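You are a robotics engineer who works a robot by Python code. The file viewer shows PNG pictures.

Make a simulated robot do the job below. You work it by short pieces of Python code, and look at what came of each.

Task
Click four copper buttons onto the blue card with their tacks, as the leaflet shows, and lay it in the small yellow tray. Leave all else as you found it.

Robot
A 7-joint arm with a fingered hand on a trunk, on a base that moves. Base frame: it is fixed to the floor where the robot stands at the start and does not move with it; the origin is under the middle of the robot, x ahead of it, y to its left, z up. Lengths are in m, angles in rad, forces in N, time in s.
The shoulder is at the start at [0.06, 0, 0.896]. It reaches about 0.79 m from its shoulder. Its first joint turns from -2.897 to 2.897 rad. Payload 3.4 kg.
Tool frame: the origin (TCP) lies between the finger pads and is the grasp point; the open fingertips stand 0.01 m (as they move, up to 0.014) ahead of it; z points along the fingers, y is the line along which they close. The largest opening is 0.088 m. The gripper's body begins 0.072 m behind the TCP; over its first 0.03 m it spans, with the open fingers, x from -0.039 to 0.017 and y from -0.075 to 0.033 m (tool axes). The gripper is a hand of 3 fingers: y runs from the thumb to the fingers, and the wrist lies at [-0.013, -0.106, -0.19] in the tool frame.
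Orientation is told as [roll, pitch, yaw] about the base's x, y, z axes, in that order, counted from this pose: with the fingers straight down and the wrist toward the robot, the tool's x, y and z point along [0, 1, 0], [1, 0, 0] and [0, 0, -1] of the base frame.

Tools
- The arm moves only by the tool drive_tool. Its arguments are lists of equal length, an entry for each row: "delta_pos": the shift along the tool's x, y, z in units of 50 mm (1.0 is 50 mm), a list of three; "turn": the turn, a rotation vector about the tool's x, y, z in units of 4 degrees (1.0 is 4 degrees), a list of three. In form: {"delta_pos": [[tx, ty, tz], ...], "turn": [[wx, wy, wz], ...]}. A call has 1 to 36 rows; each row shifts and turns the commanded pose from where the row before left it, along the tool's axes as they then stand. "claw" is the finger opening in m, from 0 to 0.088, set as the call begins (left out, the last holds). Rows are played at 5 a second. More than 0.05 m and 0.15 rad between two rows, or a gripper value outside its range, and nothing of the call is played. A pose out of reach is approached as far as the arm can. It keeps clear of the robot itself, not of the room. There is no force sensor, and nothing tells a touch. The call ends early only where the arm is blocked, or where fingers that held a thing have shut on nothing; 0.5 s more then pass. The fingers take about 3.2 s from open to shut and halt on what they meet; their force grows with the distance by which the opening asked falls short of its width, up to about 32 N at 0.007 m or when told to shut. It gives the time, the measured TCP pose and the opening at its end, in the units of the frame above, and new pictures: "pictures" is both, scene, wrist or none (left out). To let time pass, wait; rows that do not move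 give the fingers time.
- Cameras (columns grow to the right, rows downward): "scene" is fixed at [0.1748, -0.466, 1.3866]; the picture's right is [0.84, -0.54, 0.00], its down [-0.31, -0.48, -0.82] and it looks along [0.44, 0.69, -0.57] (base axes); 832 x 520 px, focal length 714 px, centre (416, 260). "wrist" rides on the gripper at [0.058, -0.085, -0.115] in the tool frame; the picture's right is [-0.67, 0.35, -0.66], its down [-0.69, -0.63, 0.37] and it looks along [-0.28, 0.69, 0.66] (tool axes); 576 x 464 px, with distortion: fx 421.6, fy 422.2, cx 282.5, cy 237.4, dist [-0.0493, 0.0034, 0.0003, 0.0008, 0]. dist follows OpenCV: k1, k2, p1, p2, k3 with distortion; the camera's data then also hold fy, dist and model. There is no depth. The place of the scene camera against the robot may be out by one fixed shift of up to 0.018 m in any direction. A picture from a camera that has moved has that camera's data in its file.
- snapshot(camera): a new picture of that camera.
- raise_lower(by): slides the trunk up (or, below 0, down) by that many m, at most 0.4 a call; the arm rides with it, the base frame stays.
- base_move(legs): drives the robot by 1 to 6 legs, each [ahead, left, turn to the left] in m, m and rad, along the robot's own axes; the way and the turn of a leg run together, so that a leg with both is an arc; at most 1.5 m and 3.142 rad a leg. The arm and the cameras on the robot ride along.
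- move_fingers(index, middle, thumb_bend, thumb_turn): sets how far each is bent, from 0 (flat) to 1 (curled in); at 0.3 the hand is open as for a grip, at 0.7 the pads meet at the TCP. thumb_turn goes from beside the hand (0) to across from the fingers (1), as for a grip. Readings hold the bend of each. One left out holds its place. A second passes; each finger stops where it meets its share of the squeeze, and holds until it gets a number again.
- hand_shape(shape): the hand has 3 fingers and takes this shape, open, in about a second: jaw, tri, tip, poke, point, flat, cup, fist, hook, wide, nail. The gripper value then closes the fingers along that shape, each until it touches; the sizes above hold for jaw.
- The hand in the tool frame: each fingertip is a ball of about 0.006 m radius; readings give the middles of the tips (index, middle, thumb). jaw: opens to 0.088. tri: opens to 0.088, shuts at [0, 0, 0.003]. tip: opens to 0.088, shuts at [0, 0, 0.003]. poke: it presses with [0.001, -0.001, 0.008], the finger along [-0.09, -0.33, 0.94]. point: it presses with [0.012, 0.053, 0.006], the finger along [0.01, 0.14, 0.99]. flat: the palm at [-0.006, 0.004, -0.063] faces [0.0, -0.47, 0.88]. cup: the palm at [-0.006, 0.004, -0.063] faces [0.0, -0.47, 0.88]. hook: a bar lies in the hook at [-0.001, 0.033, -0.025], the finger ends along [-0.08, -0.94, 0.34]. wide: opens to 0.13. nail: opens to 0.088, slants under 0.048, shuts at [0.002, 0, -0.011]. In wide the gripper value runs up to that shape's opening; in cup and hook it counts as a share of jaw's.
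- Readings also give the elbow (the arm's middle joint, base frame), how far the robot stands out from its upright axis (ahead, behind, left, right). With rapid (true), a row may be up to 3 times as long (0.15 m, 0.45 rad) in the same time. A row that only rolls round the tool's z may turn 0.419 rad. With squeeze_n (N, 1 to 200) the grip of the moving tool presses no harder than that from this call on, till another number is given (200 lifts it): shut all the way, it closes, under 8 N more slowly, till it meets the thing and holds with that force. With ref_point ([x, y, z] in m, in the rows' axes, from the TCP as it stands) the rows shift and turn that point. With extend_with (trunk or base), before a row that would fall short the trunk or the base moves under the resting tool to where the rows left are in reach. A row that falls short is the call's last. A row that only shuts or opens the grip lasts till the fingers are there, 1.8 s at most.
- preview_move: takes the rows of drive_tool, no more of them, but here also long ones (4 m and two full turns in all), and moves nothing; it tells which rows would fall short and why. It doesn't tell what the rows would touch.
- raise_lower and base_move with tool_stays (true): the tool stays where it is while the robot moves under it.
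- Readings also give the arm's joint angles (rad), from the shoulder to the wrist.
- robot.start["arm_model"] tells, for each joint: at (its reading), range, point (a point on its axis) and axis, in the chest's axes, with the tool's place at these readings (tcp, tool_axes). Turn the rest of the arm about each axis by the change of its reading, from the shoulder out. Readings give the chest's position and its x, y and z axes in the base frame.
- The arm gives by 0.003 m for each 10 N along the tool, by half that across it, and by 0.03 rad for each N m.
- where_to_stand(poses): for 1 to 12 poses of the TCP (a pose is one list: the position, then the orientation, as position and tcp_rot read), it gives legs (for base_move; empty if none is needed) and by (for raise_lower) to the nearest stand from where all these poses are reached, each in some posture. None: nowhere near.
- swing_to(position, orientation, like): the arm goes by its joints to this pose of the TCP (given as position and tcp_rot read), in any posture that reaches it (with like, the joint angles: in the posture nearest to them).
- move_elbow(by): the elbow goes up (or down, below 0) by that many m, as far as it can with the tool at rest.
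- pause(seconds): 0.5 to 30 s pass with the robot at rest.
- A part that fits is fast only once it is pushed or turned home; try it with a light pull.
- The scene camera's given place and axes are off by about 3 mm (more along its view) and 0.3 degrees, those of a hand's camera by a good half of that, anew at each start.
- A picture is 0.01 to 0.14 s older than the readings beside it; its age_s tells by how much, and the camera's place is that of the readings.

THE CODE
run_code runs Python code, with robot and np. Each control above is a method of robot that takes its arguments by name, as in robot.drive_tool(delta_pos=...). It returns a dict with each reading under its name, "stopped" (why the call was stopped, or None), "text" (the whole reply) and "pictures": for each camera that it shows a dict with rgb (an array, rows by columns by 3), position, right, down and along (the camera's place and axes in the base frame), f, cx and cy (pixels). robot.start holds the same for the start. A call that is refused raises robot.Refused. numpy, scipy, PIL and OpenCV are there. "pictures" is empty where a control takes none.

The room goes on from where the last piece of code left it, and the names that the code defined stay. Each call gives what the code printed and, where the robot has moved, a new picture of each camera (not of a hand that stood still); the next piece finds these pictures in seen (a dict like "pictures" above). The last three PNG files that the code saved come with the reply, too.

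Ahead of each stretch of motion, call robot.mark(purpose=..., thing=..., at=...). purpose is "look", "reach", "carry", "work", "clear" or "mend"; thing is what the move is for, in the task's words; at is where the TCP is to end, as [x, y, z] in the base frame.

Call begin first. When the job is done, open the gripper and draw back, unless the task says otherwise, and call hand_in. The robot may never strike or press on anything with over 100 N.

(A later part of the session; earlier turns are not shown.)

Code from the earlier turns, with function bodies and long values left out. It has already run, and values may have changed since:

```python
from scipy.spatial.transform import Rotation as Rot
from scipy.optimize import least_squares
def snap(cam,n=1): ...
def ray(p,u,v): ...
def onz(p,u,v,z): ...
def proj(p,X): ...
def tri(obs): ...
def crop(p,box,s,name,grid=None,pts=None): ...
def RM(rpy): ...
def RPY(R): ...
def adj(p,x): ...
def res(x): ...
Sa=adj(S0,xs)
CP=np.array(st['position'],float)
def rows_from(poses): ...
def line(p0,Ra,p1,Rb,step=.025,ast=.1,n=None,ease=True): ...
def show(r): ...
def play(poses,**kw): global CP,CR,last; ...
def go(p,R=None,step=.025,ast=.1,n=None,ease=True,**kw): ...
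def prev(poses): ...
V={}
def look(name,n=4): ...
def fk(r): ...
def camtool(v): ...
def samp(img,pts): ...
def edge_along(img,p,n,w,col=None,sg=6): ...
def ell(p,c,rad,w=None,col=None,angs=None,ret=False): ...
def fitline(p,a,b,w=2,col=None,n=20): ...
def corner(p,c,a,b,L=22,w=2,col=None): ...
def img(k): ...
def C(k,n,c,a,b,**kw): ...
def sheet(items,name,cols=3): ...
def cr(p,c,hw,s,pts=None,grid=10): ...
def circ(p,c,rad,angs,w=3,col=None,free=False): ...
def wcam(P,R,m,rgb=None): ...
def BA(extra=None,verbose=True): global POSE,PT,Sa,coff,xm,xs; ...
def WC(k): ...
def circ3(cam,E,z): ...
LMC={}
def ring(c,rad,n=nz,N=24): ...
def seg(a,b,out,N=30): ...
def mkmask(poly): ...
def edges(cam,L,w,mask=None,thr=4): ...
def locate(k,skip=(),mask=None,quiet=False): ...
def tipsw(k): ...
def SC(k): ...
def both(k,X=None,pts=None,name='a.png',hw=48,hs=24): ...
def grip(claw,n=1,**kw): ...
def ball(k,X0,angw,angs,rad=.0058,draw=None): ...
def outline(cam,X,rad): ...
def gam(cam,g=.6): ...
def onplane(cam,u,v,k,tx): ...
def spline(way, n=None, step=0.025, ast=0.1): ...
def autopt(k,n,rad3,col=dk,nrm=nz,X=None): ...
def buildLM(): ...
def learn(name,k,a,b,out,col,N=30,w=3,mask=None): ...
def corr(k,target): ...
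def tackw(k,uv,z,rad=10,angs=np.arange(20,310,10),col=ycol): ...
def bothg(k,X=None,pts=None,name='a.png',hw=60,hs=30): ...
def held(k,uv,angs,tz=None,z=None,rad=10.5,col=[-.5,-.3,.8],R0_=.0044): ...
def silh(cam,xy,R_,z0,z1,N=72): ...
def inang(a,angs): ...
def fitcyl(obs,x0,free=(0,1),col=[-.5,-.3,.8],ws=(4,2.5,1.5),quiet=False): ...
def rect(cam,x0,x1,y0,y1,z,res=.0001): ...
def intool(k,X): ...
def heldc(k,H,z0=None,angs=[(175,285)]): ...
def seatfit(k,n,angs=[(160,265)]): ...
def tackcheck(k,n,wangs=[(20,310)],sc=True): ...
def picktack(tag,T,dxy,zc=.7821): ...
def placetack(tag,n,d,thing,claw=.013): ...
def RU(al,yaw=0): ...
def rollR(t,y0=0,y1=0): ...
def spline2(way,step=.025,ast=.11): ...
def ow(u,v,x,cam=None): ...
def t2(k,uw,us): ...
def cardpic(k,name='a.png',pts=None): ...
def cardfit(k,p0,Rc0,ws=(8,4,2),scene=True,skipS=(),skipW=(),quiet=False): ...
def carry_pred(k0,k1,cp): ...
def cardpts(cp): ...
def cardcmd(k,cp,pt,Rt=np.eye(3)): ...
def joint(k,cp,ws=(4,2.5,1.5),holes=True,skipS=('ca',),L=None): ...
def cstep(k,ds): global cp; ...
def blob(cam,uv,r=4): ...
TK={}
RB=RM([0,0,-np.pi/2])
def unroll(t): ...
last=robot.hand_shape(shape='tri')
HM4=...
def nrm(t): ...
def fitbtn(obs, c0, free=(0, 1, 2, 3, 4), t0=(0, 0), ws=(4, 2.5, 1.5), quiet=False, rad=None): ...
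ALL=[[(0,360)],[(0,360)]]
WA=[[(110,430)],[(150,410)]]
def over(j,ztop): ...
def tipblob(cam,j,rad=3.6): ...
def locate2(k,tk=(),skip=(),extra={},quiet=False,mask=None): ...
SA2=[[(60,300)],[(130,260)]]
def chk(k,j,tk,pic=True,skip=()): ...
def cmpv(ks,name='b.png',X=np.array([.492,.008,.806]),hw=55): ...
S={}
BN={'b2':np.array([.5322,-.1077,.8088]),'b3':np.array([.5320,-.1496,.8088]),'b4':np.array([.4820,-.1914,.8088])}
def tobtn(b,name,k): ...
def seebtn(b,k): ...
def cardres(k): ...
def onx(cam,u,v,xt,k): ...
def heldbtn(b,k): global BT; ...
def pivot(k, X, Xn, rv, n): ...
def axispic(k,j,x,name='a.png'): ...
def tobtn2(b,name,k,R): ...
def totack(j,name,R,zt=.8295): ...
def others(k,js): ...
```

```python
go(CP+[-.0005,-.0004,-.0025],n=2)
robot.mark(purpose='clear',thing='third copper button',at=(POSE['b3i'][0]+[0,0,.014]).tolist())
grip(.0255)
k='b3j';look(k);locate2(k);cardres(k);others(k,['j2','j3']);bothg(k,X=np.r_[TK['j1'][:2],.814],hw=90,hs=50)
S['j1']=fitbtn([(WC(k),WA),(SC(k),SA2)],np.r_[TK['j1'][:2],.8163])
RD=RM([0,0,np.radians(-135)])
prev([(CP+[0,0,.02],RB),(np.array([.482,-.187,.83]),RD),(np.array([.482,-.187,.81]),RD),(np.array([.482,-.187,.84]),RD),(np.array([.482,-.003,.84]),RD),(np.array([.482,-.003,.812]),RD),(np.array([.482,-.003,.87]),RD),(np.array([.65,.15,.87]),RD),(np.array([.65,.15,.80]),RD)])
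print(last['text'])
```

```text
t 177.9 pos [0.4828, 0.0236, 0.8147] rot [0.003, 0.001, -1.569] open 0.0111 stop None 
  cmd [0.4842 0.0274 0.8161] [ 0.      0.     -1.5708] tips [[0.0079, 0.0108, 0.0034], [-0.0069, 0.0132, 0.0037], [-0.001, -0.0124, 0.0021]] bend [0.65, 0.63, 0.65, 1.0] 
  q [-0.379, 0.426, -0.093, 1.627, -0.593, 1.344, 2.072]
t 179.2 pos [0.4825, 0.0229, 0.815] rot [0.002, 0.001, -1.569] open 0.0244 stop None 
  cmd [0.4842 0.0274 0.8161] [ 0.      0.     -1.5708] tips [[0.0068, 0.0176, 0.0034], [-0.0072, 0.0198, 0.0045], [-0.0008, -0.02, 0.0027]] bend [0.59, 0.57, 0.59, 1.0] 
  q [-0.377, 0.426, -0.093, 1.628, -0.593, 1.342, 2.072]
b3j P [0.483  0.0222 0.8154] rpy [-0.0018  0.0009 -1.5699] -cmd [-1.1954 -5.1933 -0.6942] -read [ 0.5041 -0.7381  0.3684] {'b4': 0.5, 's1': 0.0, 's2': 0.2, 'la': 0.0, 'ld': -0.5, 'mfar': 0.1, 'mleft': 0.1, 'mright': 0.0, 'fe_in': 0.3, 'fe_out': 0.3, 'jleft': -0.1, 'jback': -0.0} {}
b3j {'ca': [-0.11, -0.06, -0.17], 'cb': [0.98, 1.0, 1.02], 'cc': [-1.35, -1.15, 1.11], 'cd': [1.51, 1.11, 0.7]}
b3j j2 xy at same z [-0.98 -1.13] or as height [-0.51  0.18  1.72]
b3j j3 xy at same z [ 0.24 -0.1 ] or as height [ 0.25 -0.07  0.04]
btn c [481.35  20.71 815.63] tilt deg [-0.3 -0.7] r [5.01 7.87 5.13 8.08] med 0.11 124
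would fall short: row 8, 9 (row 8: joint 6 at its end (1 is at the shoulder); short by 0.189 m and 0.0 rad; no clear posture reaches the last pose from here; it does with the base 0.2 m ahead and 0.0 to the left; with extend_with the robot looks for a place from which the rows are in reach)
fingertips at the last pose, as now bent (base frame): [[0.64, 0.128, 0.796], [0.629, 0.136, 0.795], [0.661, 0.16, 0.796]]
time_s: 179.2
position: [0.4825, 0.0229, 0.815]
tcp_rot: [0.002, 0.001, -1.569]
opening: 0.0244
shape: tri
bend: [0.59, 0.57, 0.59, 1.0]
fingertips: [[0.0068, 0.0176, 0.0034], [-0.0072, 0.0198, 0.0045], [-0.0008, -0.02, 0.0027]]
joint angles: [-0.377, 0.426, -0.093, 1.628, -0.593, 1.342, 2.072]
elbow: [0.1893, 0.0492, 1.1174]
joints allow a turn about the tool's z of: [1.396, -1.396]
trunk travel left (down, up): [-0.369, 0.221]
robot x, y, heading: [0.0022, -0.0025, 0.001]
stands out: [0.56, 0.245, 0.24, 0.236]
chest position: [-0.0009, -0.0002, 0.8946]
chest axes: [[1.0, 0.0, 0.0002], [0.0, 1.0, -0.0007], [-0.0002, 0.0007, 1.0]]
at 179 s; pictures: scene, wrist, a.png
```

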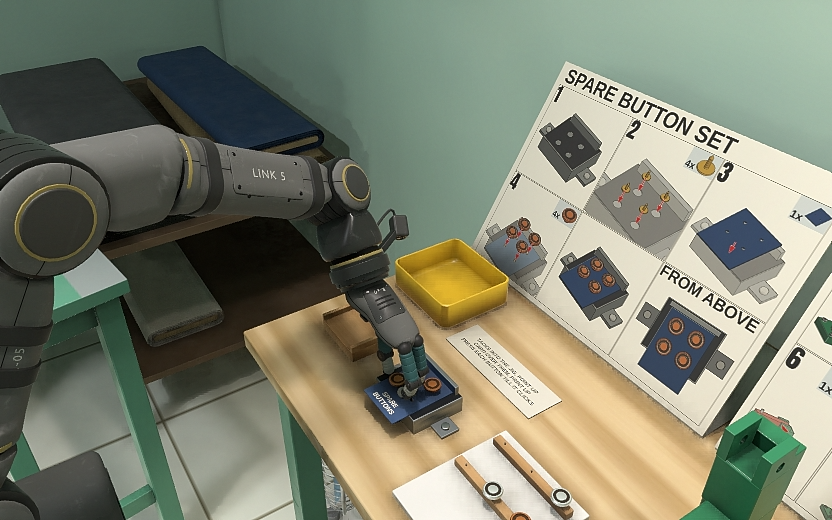

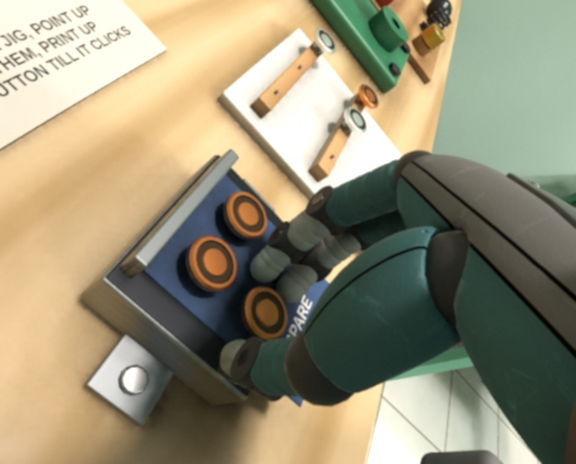

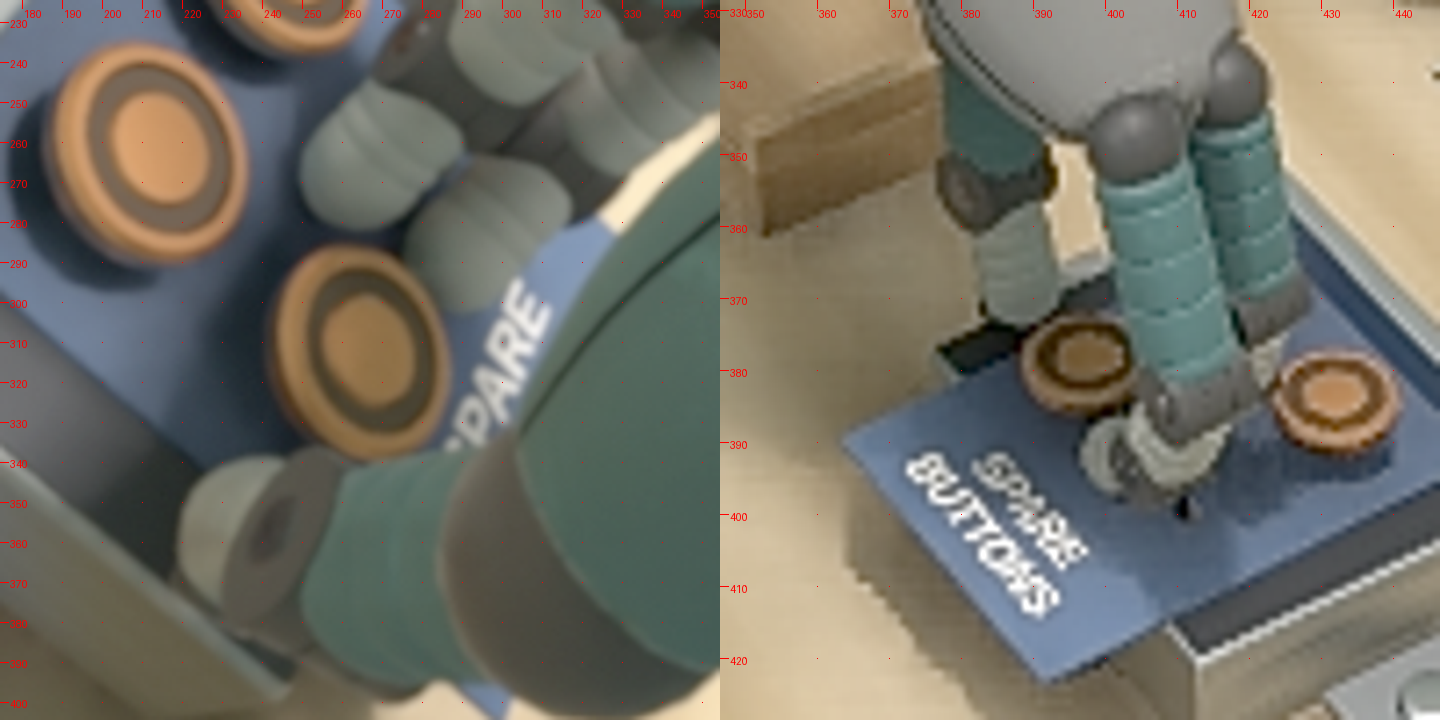

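```python
GT=np.array([-.0008,.0014,.0008])
OFF=np.array([-.0012,-.0048,0.0])
t=BN['b4']-RD@GT
robot.mark(purpose='reach',thing='fourth copper button',at=t.tolist())
c=t-OFF+[0,0,.013]
W=spline([(CP+[0,0,.014],RB,1.6),(CP+[0,-.014,.026],RB,1.2),(np.r_[c[0],c[1]+.02,.838],RD),(c,RD,2)])
play(W)
k='b4a';look(k);locate(k,skip=['b4','fe_in','fe_out','jleft','jback'],mask=HM4)
x=fitbtn([(WC(k),WA)],BN['b4'],free=(0,1));print('  in tool',intool(k,x[:3]).round(2),'want',GT*1e3)
bothg(k,X=BN['b4'],hw=70,hs=35,pts=ring(x[:3],.0079)[0])
cmpv(['b3a','b4a']);cardres(k)
```

```text
t 183.0 pos [0.4816, -0.1919, 0.8211] rot [-0.002, -0.001, -2.357] open 0.0245 stop None 
  cmd [ 0.4848 -0.1862  0.8226] [ 0.      0.     -2.3562] tips [[0.0075, 0.0189, 0.0029], [-0.0078, 0.0194, 0.004], [-0.0008, -0.02, 0.0027]] bend [0.58, 0.58, 0.59, 1.0] 
  q [0.019, 0.721, -0.326, 1.176, -0.349, 1.593, 2.103]
b4a P [ 0.4825 -0.1914  0.8227] rpy [ 0.0051 -0.015  -2.3584] -cmd [-2.2401 -5.2484  0.0701] -read [0.9156 0.4759 1.5701] sd [0.06 0.08 0.14] n 86 med 0.18898353531633494 ['mfar', 'mnear', 'mright', 's1', 's2']
btn c [ 481.44 -191.53  808.8 ] tilt deg [0. 0.] r [4.93 7.93] med 0.09 76
  in tool [-0.75  0.63 13.88] want [-0.8  1.4  0.8]
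b4a {'ca': [-0.4, -0.18, -0.24], 'cb': [0.85, 0.92, 0.96], 'cc': [-1.28, -1.07, -0.49], 'cd': [1.49, 1.14, 0.73]}
at 183 s; pictures: scene, wrist, a.png, b.png
```

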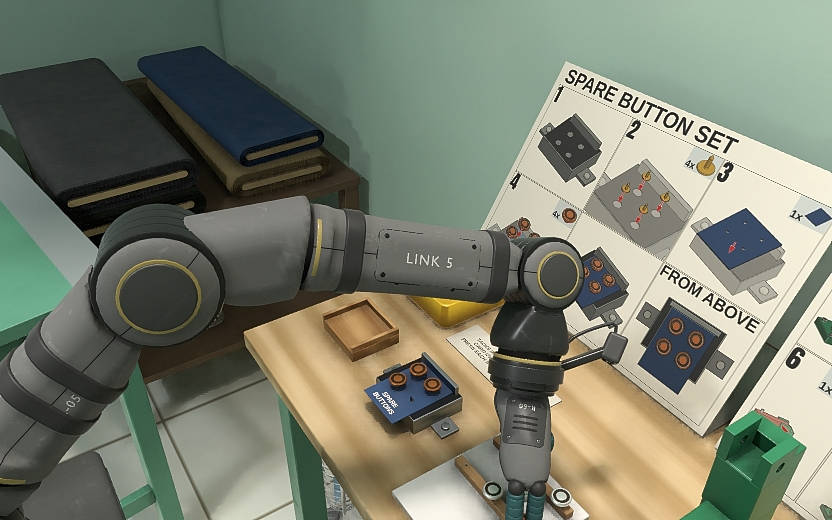

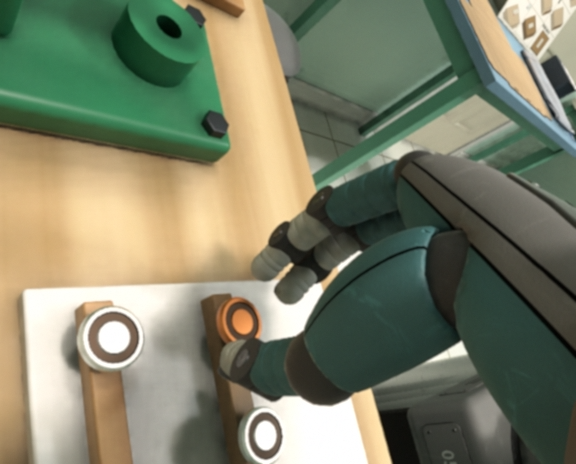

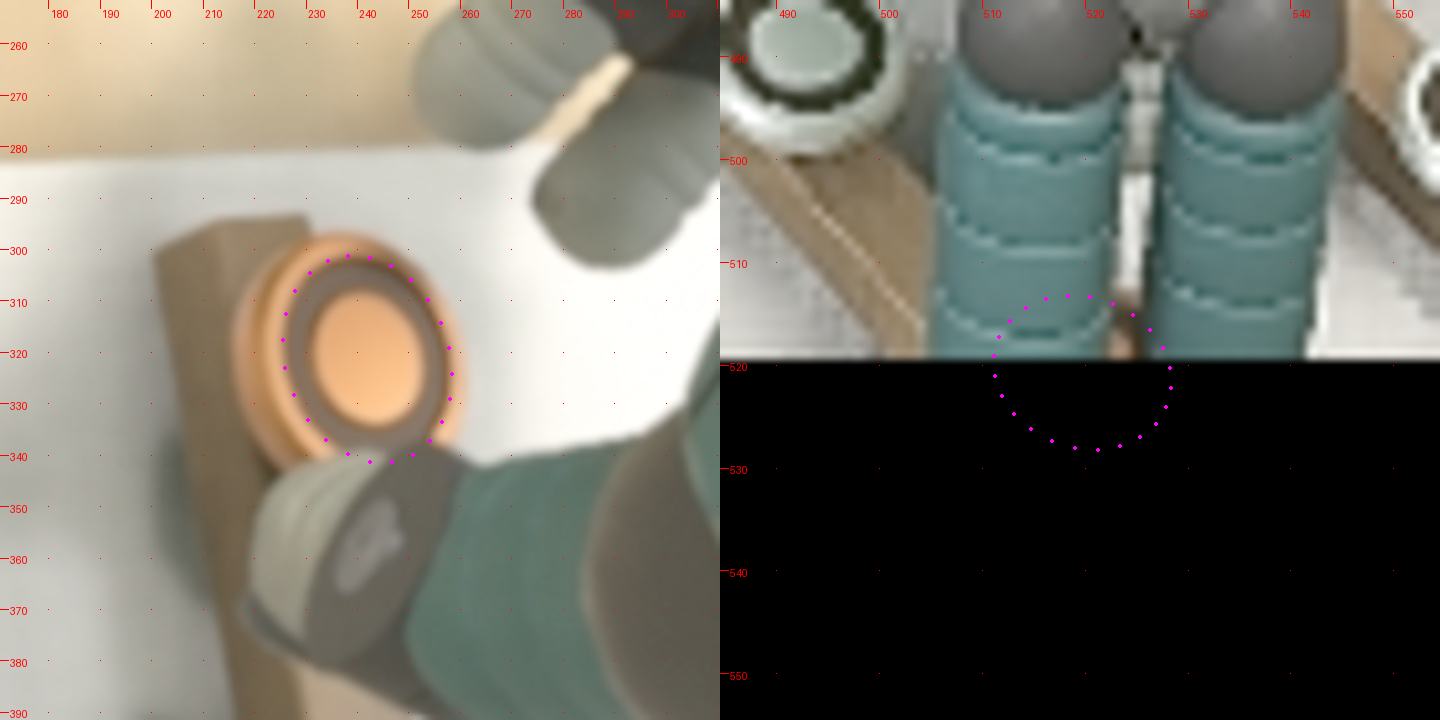

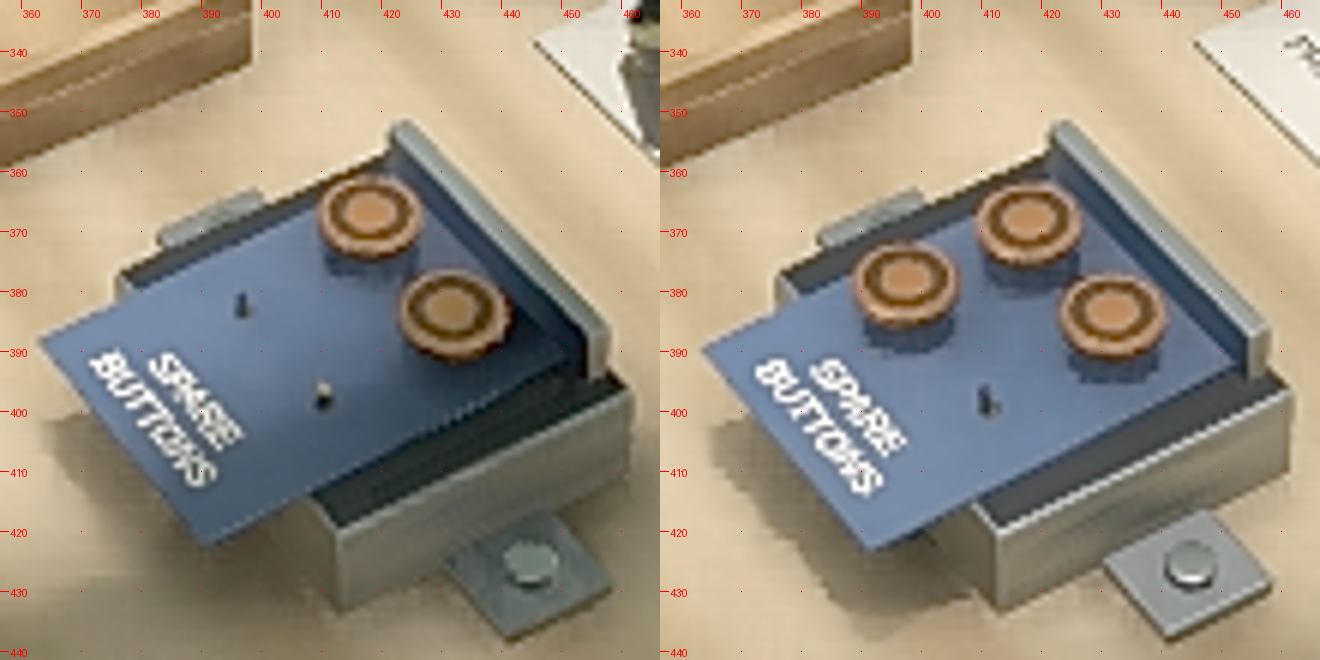

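```python
def ptlocate(k,P,rot=.002,A={}):
    v=V[k];P0=np.array(v['r']['position'])+[0,0,.0008];Ra=RM(v['r']['tcp_rot'])
    U={n:proj(WC(k),fitbtn([(WC(k),A.get(n,ALL))],X,free=(0,1),quiet=True)[:3]) for n,X in P.items()}
    ps=lambda x:(P0+x[:3],Rot.from_rotvec(x[3:]).as_matrix()@Ra)
    s=least_squares(lambda x:np.r_[np.concatenate([(proj(wcam(*ps(x),xm),P[n])-U[n])/.3 for n in P]),x[:3]/.001,x[3:]/rot],np.zeros(6),x_scale=.001)
    POSE[k]=ps(s.x);print(k,'P',POSE[k][0],'rpy',RPY(POSE[k][1]),'-cmd',(POSE[k][0]-v['CP'])*1e3,'-read',(POSE[k][0]-v['r']['position'])*1e3,(s.fun[:-6]*.3).round(2))
PR={'s1':np.array([.4821,-.1497,.8089]),'s2':np.array([.532,-.1915,.8089]),'b4':np.array([.4820,-.1915,.8089])}
ptlocate('b4a',PR,A={'b4':WA})
x=fitbtn([(WC(k),WA)],PR['b4'],free=(0,1));print('  in tool',intool(k,x[:3]).round(2),'want',GT*1e3)
print((x[:3]-RD@GT-POSE[k][0])*1e3)
```

```text
b4a P [ 0.4824 -0.1917  0.8221] rpy [-0.0019 -0.0004 -2.3577] -cmd [-2.3846 -5.4898 -0.4716] -read [0.771  0.2345 1.0284] [ 0.1   0.22  0.1  -0.12 -0.25 -0.08]
btn c [ 481.9  -191.44  808.9 ] tilt deg [0. 0.] r [4.9  7.88] med 0.08 76
  in tool [-0.46  0.17 13.23] want [-0.8  1.4  0.8]
[  1.0848   0.6449 -12.4284]
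at 183 s; pictures: none, as the robot has not moved
```

```python
go(CP+[.0008,.0004,-.0121],n=3)
k='b4b';look(k);locate(k,skip=['b4','fe_in','fe_out','jleft','jback'],mask=HM4,quiet=True);ptlocate(k,PR,A={'b4':WA,'s1':[[(150,390)],[(170,370)]]})
x=fitbtn([(WC(k),WA)],PR['b4'],free=(0,1));print('  in tool',intool(k,x[:3]).round(2),'want',GT*1e3, proj(WC(k),x[:3]))
bothg(k,X=BN['b4'],hw=70,hs=35)
```

```text
t 184.0 pos [0.4853, -0.191, 0.81] rot [-0.002, -0.001, -2.357] open 0.0245 stop None 
  cmd [ 0.4856 -0.1858  0.8105] [ 0.      0.     -2.3562] tips [[0.0075, 0.0189, 0.0029], [-0.0078, 0.0194, 0.004], [-0.0008, -0.02, 0.0027]] bend [0.58, 0.58, 0.59, 1.0] 
  q [0.019, 0.744, -0.323, 1.18, -0.342, 1.573, 2.117]
b4b P [ 0.4848 -0.1908  0.8102] rpy [-0.0012 -0.0005 -2.3584] -cmd [-0.7441 -5.0317 -0.3046] -read [-0.4884  0.1926  0.1954] [-0.04  0.21  0.2  -0.15 -0.21 -0.01]
btn c [ 481.91 -191.47  808.9 ] tilt deg [0. 0.] r [4.92 7.88] med 0.09 75
  in tool [-1.57  2.52  1.3 ] want [-0.8  1.4  0.8] [266.0548 310.6574]
at 184 s; pictures: scene, wrist, a.png
```

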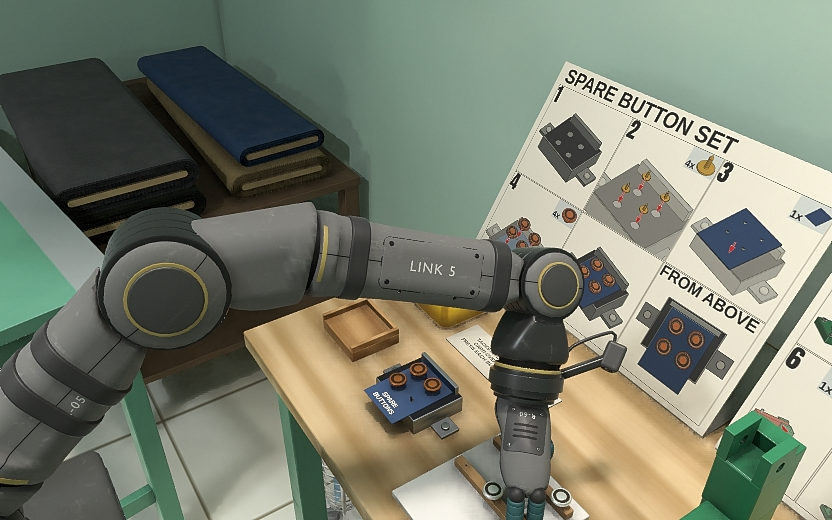

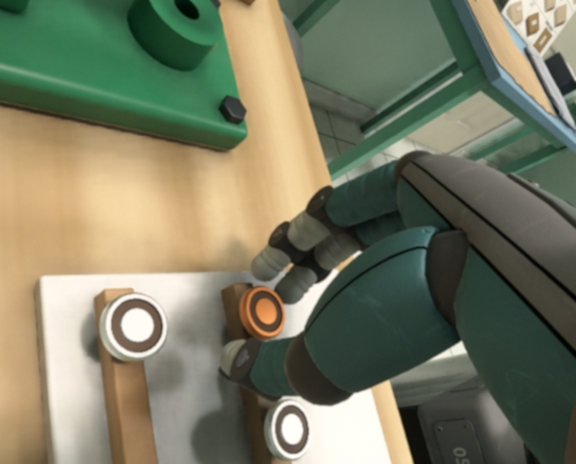

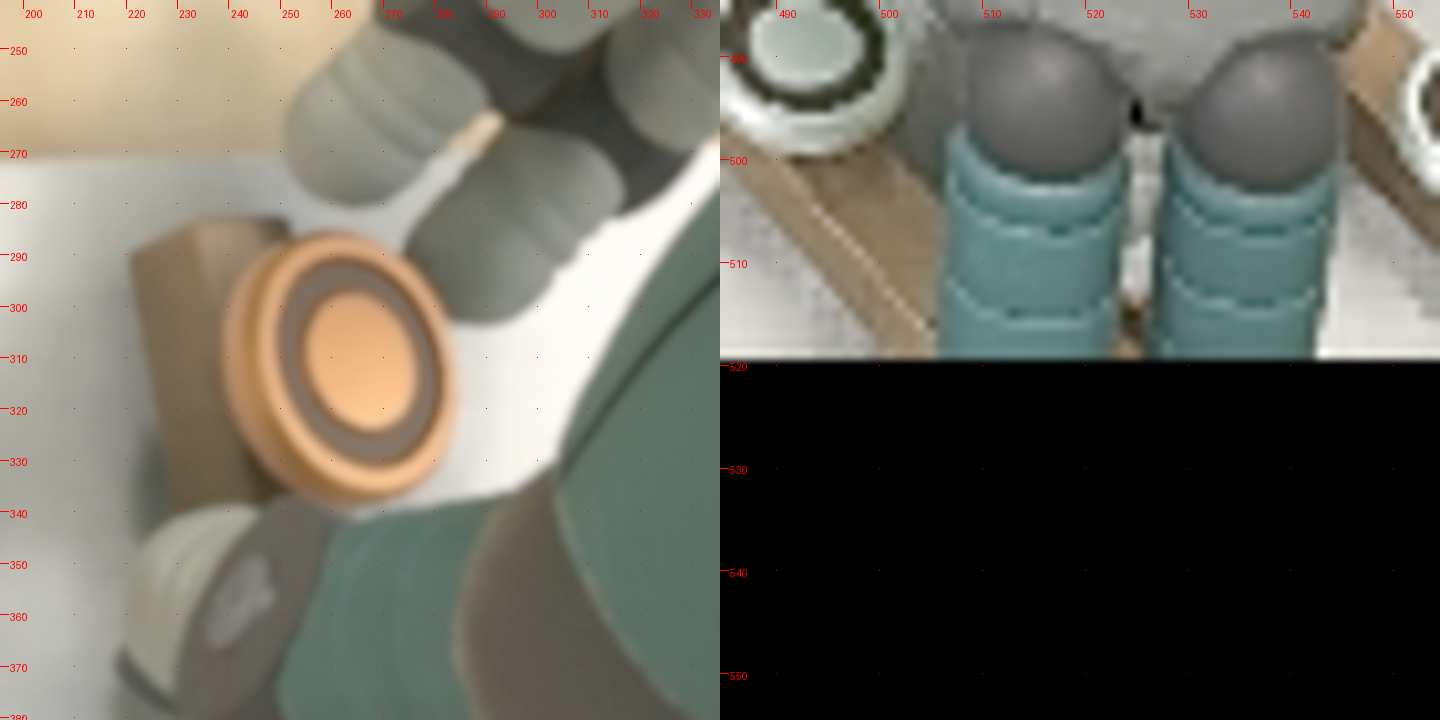

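```python
go(CP+[-.0007,0,-.0006],n=1)
def seeb4(k,free=(0,1)):
    look(k);locate(k,skip=['b4','fe_in','fe_out','jleft','jback'],mask=HM4,quiet=True);ptlocate(k,PR if len(free)==2 else {n:PR[n] for n in ('s1','s2')},A={'b4':WA,'s1':[[(150,390)],[(170,370)]]})
    x=fitbtn([(WC(k),WA)],PR['b4'],free=free);print('  in tool',intool(k,x[:3]).round(2),proj(WC(k),x[:3]));bothg(k,X=BN['b4'],hw=70,hs=35);return x
x=seeb4('b4c');e=intool('b4c',x[:3])
if abs(e[0]+.7)<1.1 and abs(e[1]-1.5)<1.2 and -.4<e[2]<1.2:
    grip(0.0,squeeze_n=9);x=seeb4('b4d',(0,1,3,4))
```

```text
t 184.5 pos [0.4848, -0.1915, 0.8096] rot [-0.002, -0.001, -2.357] open 0.0245 stop None 
  cmd [ 0.4849 -0.1858  0.8099] [ 0.      0.     -2.3562] tips [[0.0075, 0.0189, 0.0029], [-0.0078, 0.0194, 0.004], [-0.0008, -0.02, 0.0027]] bend [0.58, 0.58, 0.59, 1.0] 
  q [0.019, 0.742, -0.325, 1.185, -0.342, 1.569, 2.117]
b4c P [ 0.4843 -0.1913  0.8097] rpy [-0.0012 -0.0005 -2.3584] -cmd [-0.5873 -5.5315 -0.2328] -read [-0.5317  0.1928  0.0672] [-0.04  0.18  0.19 -0.16 -0.2   0.03]
btn c [ 481.92 -191.49  808.9 ] tilt deg [0. 0.] r [4.92 7.88] med 0.09 75
  in tool [-1.53  1.79  0.77] [266.1367 311.7092]
t 185.8 pos [0.4844, -0.1911, 0.8088] rot [-0.002, -0.001, -2.357] open 0.0122 stop None 
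  cmd [ 0.4849 -0.1858  0.8099] [ 0.      0.     -2.3562] tips [[0.0069, 0.0118, 0.0035], [-0.0076, 0.0129, 0.0038], [-0.0006, -0.013, 0.0029]] bend [0.65, 0.64, 0.64, 1.0] 
  q [0.019, 0.74, -0.325, 1.187, -0.342, 1.569, 2.119]
b4d P [ 0.4839 -0.1915  0.8096] rpy [-0.0011 -0.0009 -2.3588] -cmd [-0.9724 -5.687  -0.3438] -read [-0.5168 -0.3628  0.7562] [-0.14  0.17  0.13 -0.15]
btn c [ 482.05 -190.98  808.9 ] tilt deg [-0.3 -1. ] r [4.94 7.89] med 0.09 75
  in tool [-1.63  0.96  0.66] [265.6617 313.5144]
at 186 s; pictures: scene, wrist, a.png
```

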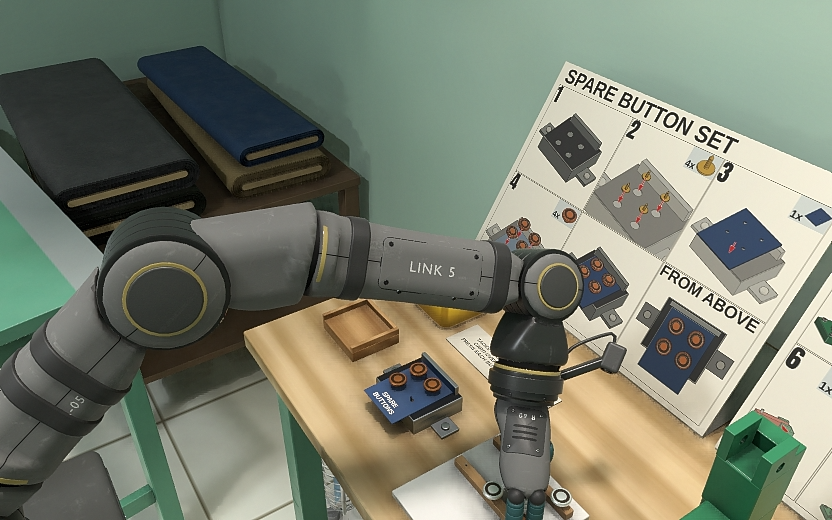

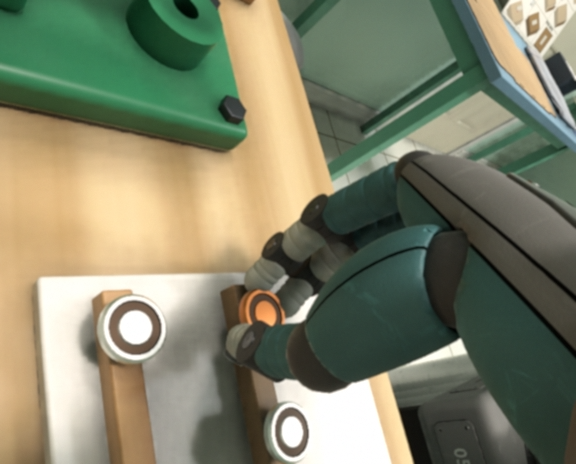

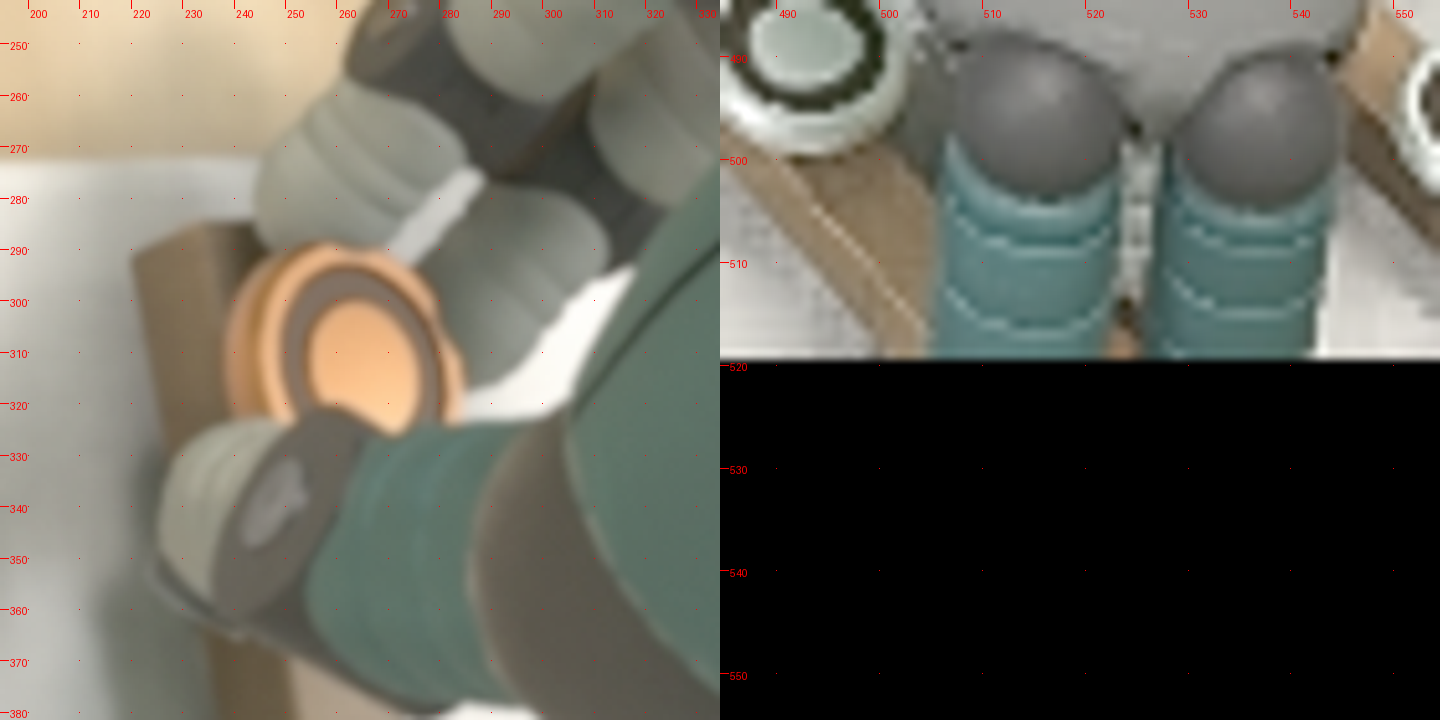

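```python
BT=intool('b4d',x[:3])/1e3
for j in ['j1','j2','j3']: S[j]=fitbtn([(WC('b3j'),ALL if j!='j1' else WA),(SC('b4d'),ALL)],S[j][:3])
av=dict(Sa);av['rgb']=np.mean([V[k]['s']['rgb'] for k in ['b4a','b4b','b4c','b4d']],0).astype(np.uint8)
sheet([cr(gam(c),proj(Sa,TK['j4']),8,25,pts=proj(Sa,np.array([np.r_[TK['j4'][:2],z] for z in (.8058,.8108)])),grid=2) for c in [SC('c14'),SC('b3a'),av]],'c.png')
LMC.pop('b4')
OFF=np.array([-.0018,-.0058,-.0002])
totack('j4','fourth copper button',RD,zt=.831)
k='b4e';look(k);locate2(k)
ptlocate(k,{j:S[j][:3] for j in ['j2','j3']})
axispic(k,'j4',np.r_[POSE[k][0]+POSE[k][1]@BT,0,0],'b.png')
```

```text
btn c [481.33  20.8  815.69] tilt deg [-0.2 -1.3] r [5.04 7.93 4.88 7.68] med 0.1 170
btn c [508.9   20.98 816.44] tilt deg [ 0.3 -3.3] r [4.89 7.87 4.94 7.66] med 0.11 192
btn c [508.77  -7.51 816.24] tilt deg [ 0.8 -1.2] r [4.96 7.86 4.97 7.66] med 0.12 192
t 189.1 pos [0.4823, -0.0053, 0.8318] rot [-0.001, -0.001, -2.357] open 0.011 stop None 
  cmd [ 0.4851 -0.0014  0.8319] [ 0.      0.     -2.3562] tips [[0.0082, 0.0114, 0.0027], [-0.0076, 0.0129, 0.0038], [-0.0009, -0.0127, 0.0025]] bend [0.65, 0.63, 0.65, 1.0] 
  q [-0.284, 0.674, -0.204, 1.201, -0.274, 1.785, 2.459]
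b4e P [ 0.4824 -0.0062  0.8325] rpy [-0.0009 -0.0011 -2.359 ] -cmd [-2.6595 -4.7845  0.6436] -read [ 0.1298 -0.8755  0.7025] {'s1': -0.5, 'mfar': 0.2, 'mleft': -0.2, 'mnear': 0.1, 'mright': 0.2, 'fe_in': 0.2, 'fe_out': -0.0, 'jback': 0.0} {}
b4e P [ 0.4824 -0.0073  0.8323] rpy [-0.001  -0.0011 -2.3571] -cmd [-2.6943 -5.878   0.4802] -read [ 0.095  -1.969   0.5392] [ 0.02 -0.07 -0.05  0.02]
top-tack [-0.8948 -0.0764 20.8558] bottom-tack [-0.8948 -0.0764 11.0558]
at 189 s; pictures: scene, wrist, c.png, b.png
```

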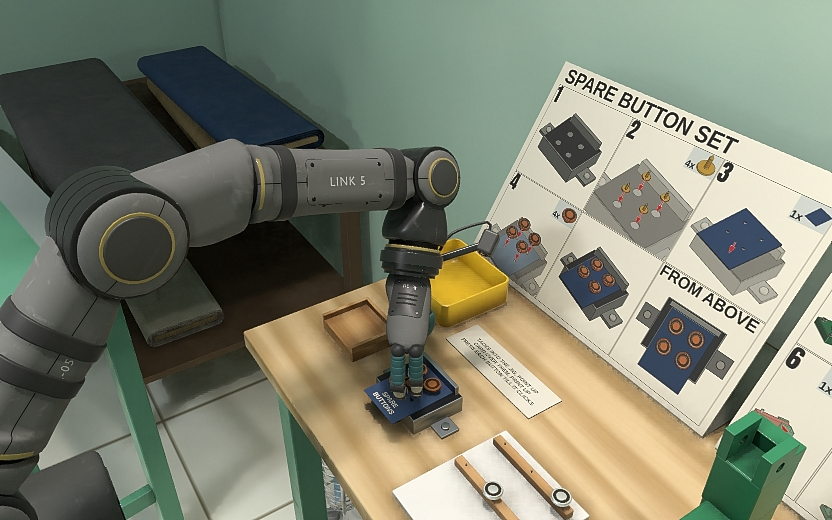

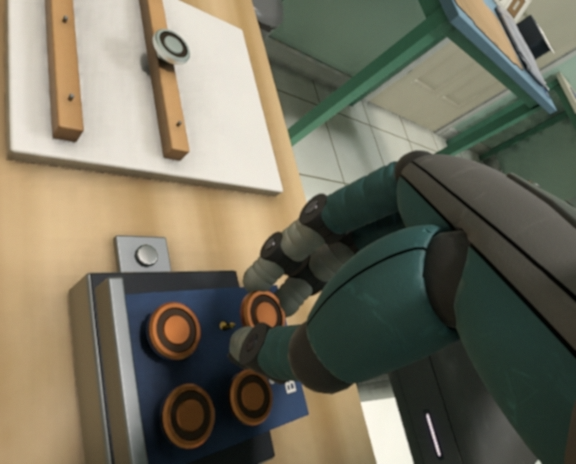

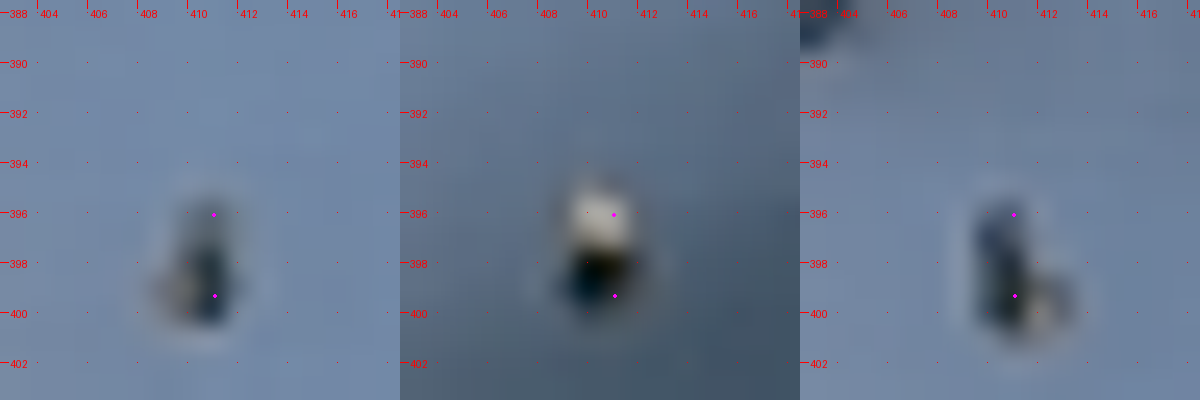

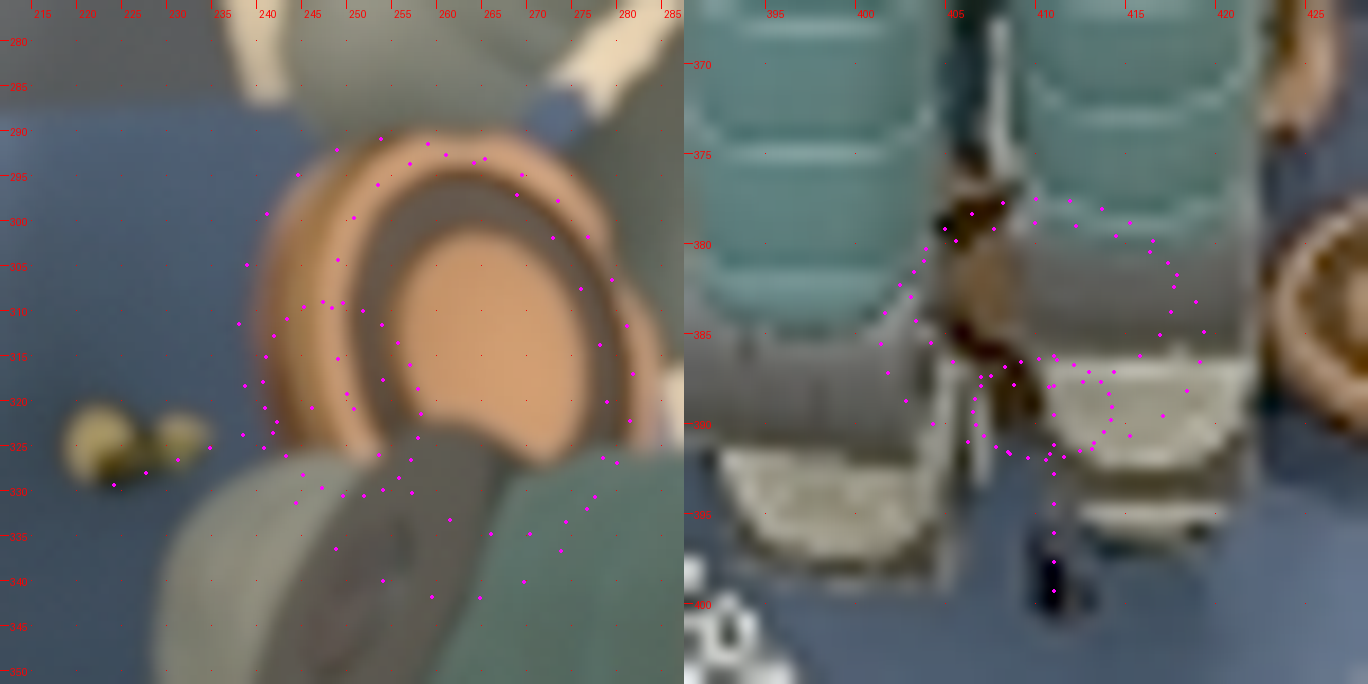

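```python
k='b4e'
TK['j4']=onz(WC(k),231.6,324.2,.8108);u=tipblob(WC(k),'j4',3);print(u);TK['j4']=onz(WC(k),*u,.8108);print(TK['j4'],(TK['j4']-PT['j4'])*1e3)
x1=fitbtn([(WC(k),WA)],POSE[k][0]+POSE[k][1]@BT,free=(0,1,3,4));print(intool(k,x1[:3]),(x1[:3]-TK['j4'])*1e3)
print(proj(Sa,x1[:3]),proj(Sa,TK['j4']))
for j in ['j1','j2','j3']: fitbtn([(WC(k),ALL if j!='j1' else [[(0,360)],[(-20,240)]]),(av,ALL)],S[j][:3])
sheet([cr(gam(WC(k)),[215,360],100,4),cr(gam(SC(k)),proj(Sa,x1[:3]-[0,0,.007]),16,25,pts=proj(Sa,np.r_[ring(x1[:3],.005)[0],[TK['j4']]]),grid=5)],'a.png')
```

```text
[231.4442 324.1443]
[ 0.4811 -0.0077  0.8108] [ 0.0309 -0.9648  6.873 ]
btn c [480.29  -6.35 831.68] tilt deg [-0.9 -1.7] r [4.9  7.79] med 0.11 73
[-2.1362  0.8424  0.6593] [-0.8275  1.3449 20.8828]
[409.9735 382.5838] [411.3042 396.7817]
btn c [481.3   20.7  815.65] tilt deg [0.3 1.2] r [4.95 7.8  4.9  7.75] med 0.15 177
btn c [508.75  21.01 816.4 ] tilt deg [-0.1 -4.1] r [4.95 7.87 4.95 7.66] med 0.11 192
btn c [508.69  -7.5  816.16] tilt deg [ 0.3 -2.1] r [4.92 7.95 4.97 7.64] med 0.08 192
at 189 s; pictures: a.png
```

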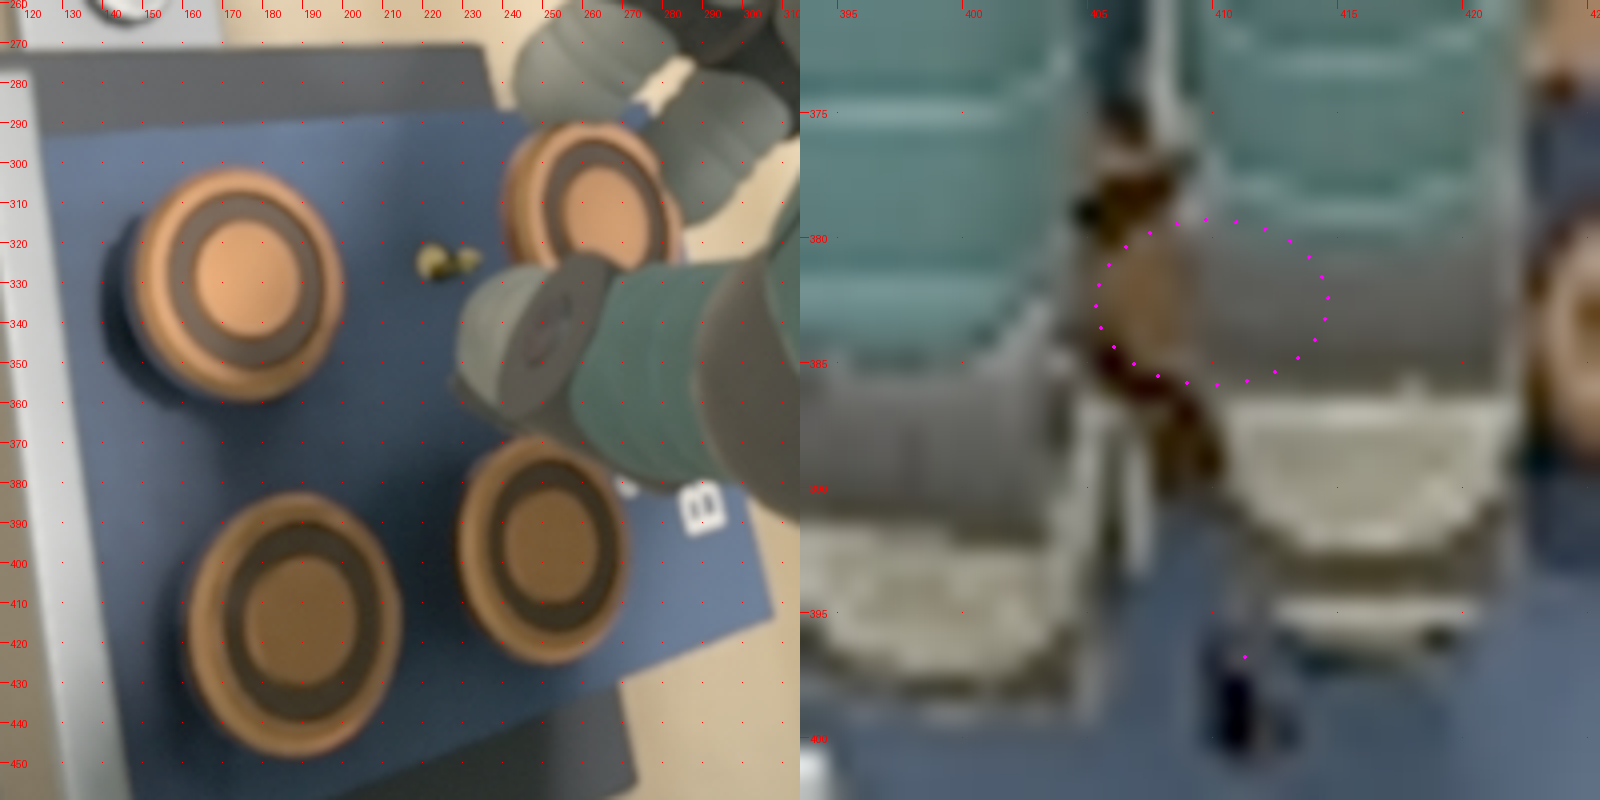

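```python
BT=intool(k,x1[:3])/1e3;TK['j4'][0]-=.0004
go(CP+[.0002,-.0012,-.0078],n=3)
def chk4(k):
    look(k);locate(k,mask=HM4,quiet=True);ptlocate(k,{j:S[j][:3] for j in ['j2','j3']})
    x1=fitbtn([(WC(k),WA)],POSE[k][0]+POSE[k][1]@BT,free=(0,1,3,4));print('tool',intool(k,x1[:3]),'px',proj(WC(k),x1[:3]))
    axispic(k,'j4',x1,'b.png');return x1
x1=chk4('b4f')
```

```text
t 190.0 pos [0.4809, -0.0075, 0.8233] rot [-0.002, -0.001, -2.358] open 0.0116 stop None 
  cmd [ 0.4853 -0.0026  0.8241] [ 0.      0.     -2.3562] tips [[0.0082, 0.0114, 0.0027], [-0.0076, 0.0129, 0.0038], [0.0002, -0.0138, 0.0026]] bend [0.65, 0.63, 0.64, 1.0] 
  q [-0.283, 0.679, -0.204, 1.216, -0.271, 1.765, 2.464]
b4f P [ 0.482  -0.0083  0.8242] rpy [-0.0025 -0.0005 -2.3569] -cmd [-3.329  -5.6666  0.1607] -read [ 1.0602 -0.7577  0.9196] [ 0.35  0.02 -0.4  -0.04]
btn c [480.07  -7.67 823.57] tilt deg [-0.  -1.5] r [4.9  7.82] med 0.13 73
tool [-1.7492  0.925   0.6584] px [265.8438 313.7775]
top-tack [-0.6478  0.0248 12.766 ] bottom-tack [-0.3939  0.0204  2.9692]
at 190 s; pictures: scene, wrist, b.png
```

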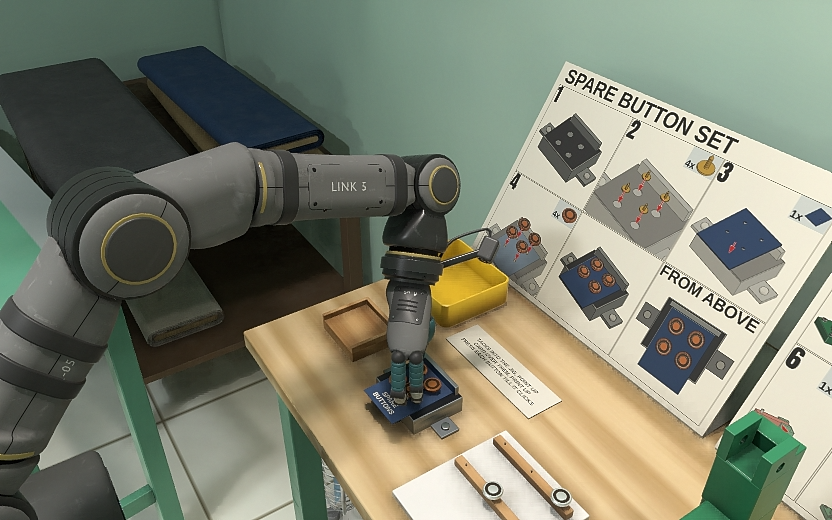

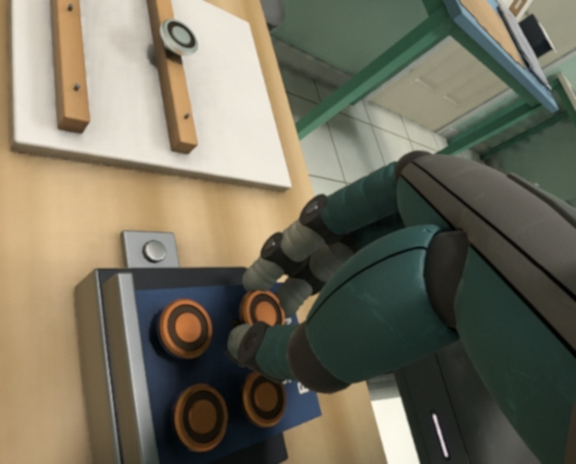

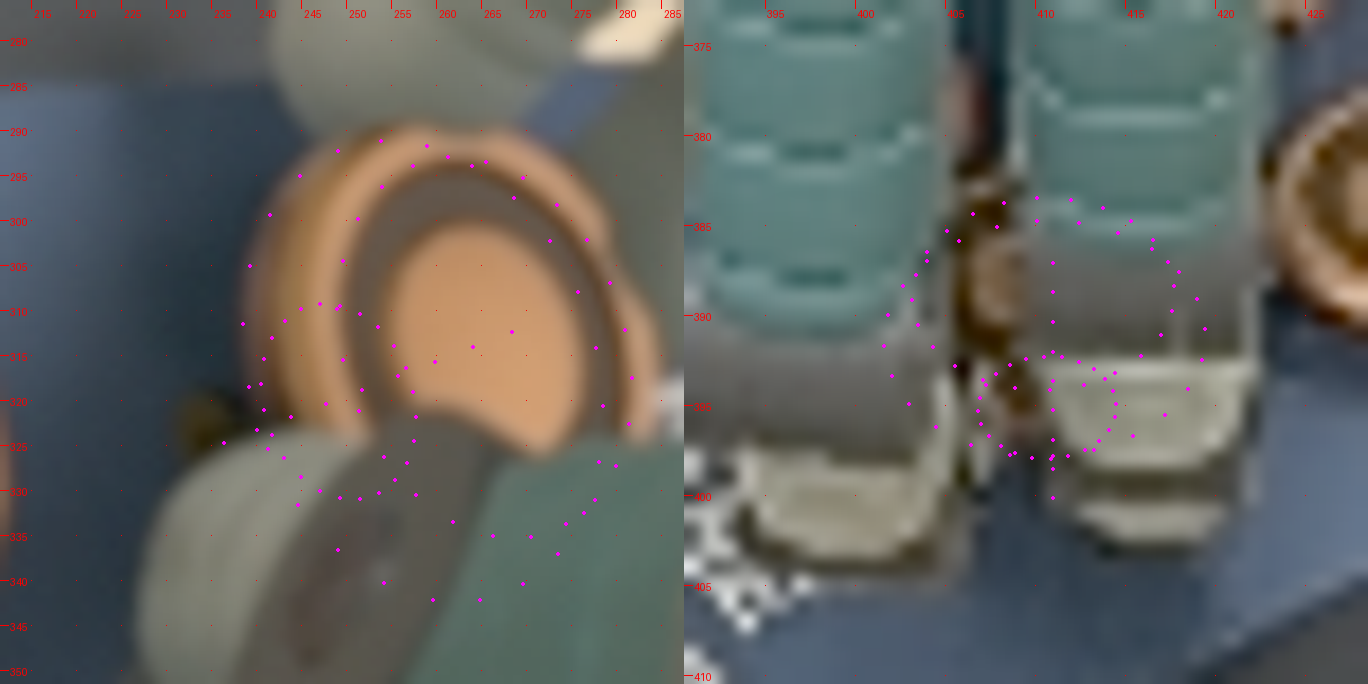

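```python
go(CP+[.0002,0,-.0052],n=3)
x1=chk4('b4g')
```

```text
t 191.1 pos [0.4844, -0.0081, 0.8169] rot [-0.002, -0.001, -2.358] open 0.0116 stop None 
  cmd [ 0.4855 -0.0026  0.8189] [ 0.      0.     -2.3562] tips [[0.0082, 0.0114, 0.0027], [-0.0076, 0.0129, 0.0038], [0.0002, -0.0138, 0.0026]] bend [0.65, 0.63, 0.64, 1.0] 
  q [-0.281, 0.691, -0.204, 1.22, -0.269, 1.751, 2.468]
b4g P [ 0.4833 -0.0089  0.8182] rpy [-0.0025 -0.0004 -2.3569] -cmd [-2.1835 -6.3312 -0.6254] -read [-1.0943 -0.8223  1.3336] [ 0.32 -0.09 -0.31  0.07]
btn c [481.31  -8.25 817.58] tilt deg [ 1.4 -0.8] r [4.92 7.87] med 0.1 73
tool [-1.8802  0.9372  0.6587] px [266.0985 313.9782]
top-tack [ 0.5966 -0.5557  6.7799] bottom-tack [ 0.7257 -0.3174 -3.0164]
at 191 s; pictures: scene, wrist, b.png
```

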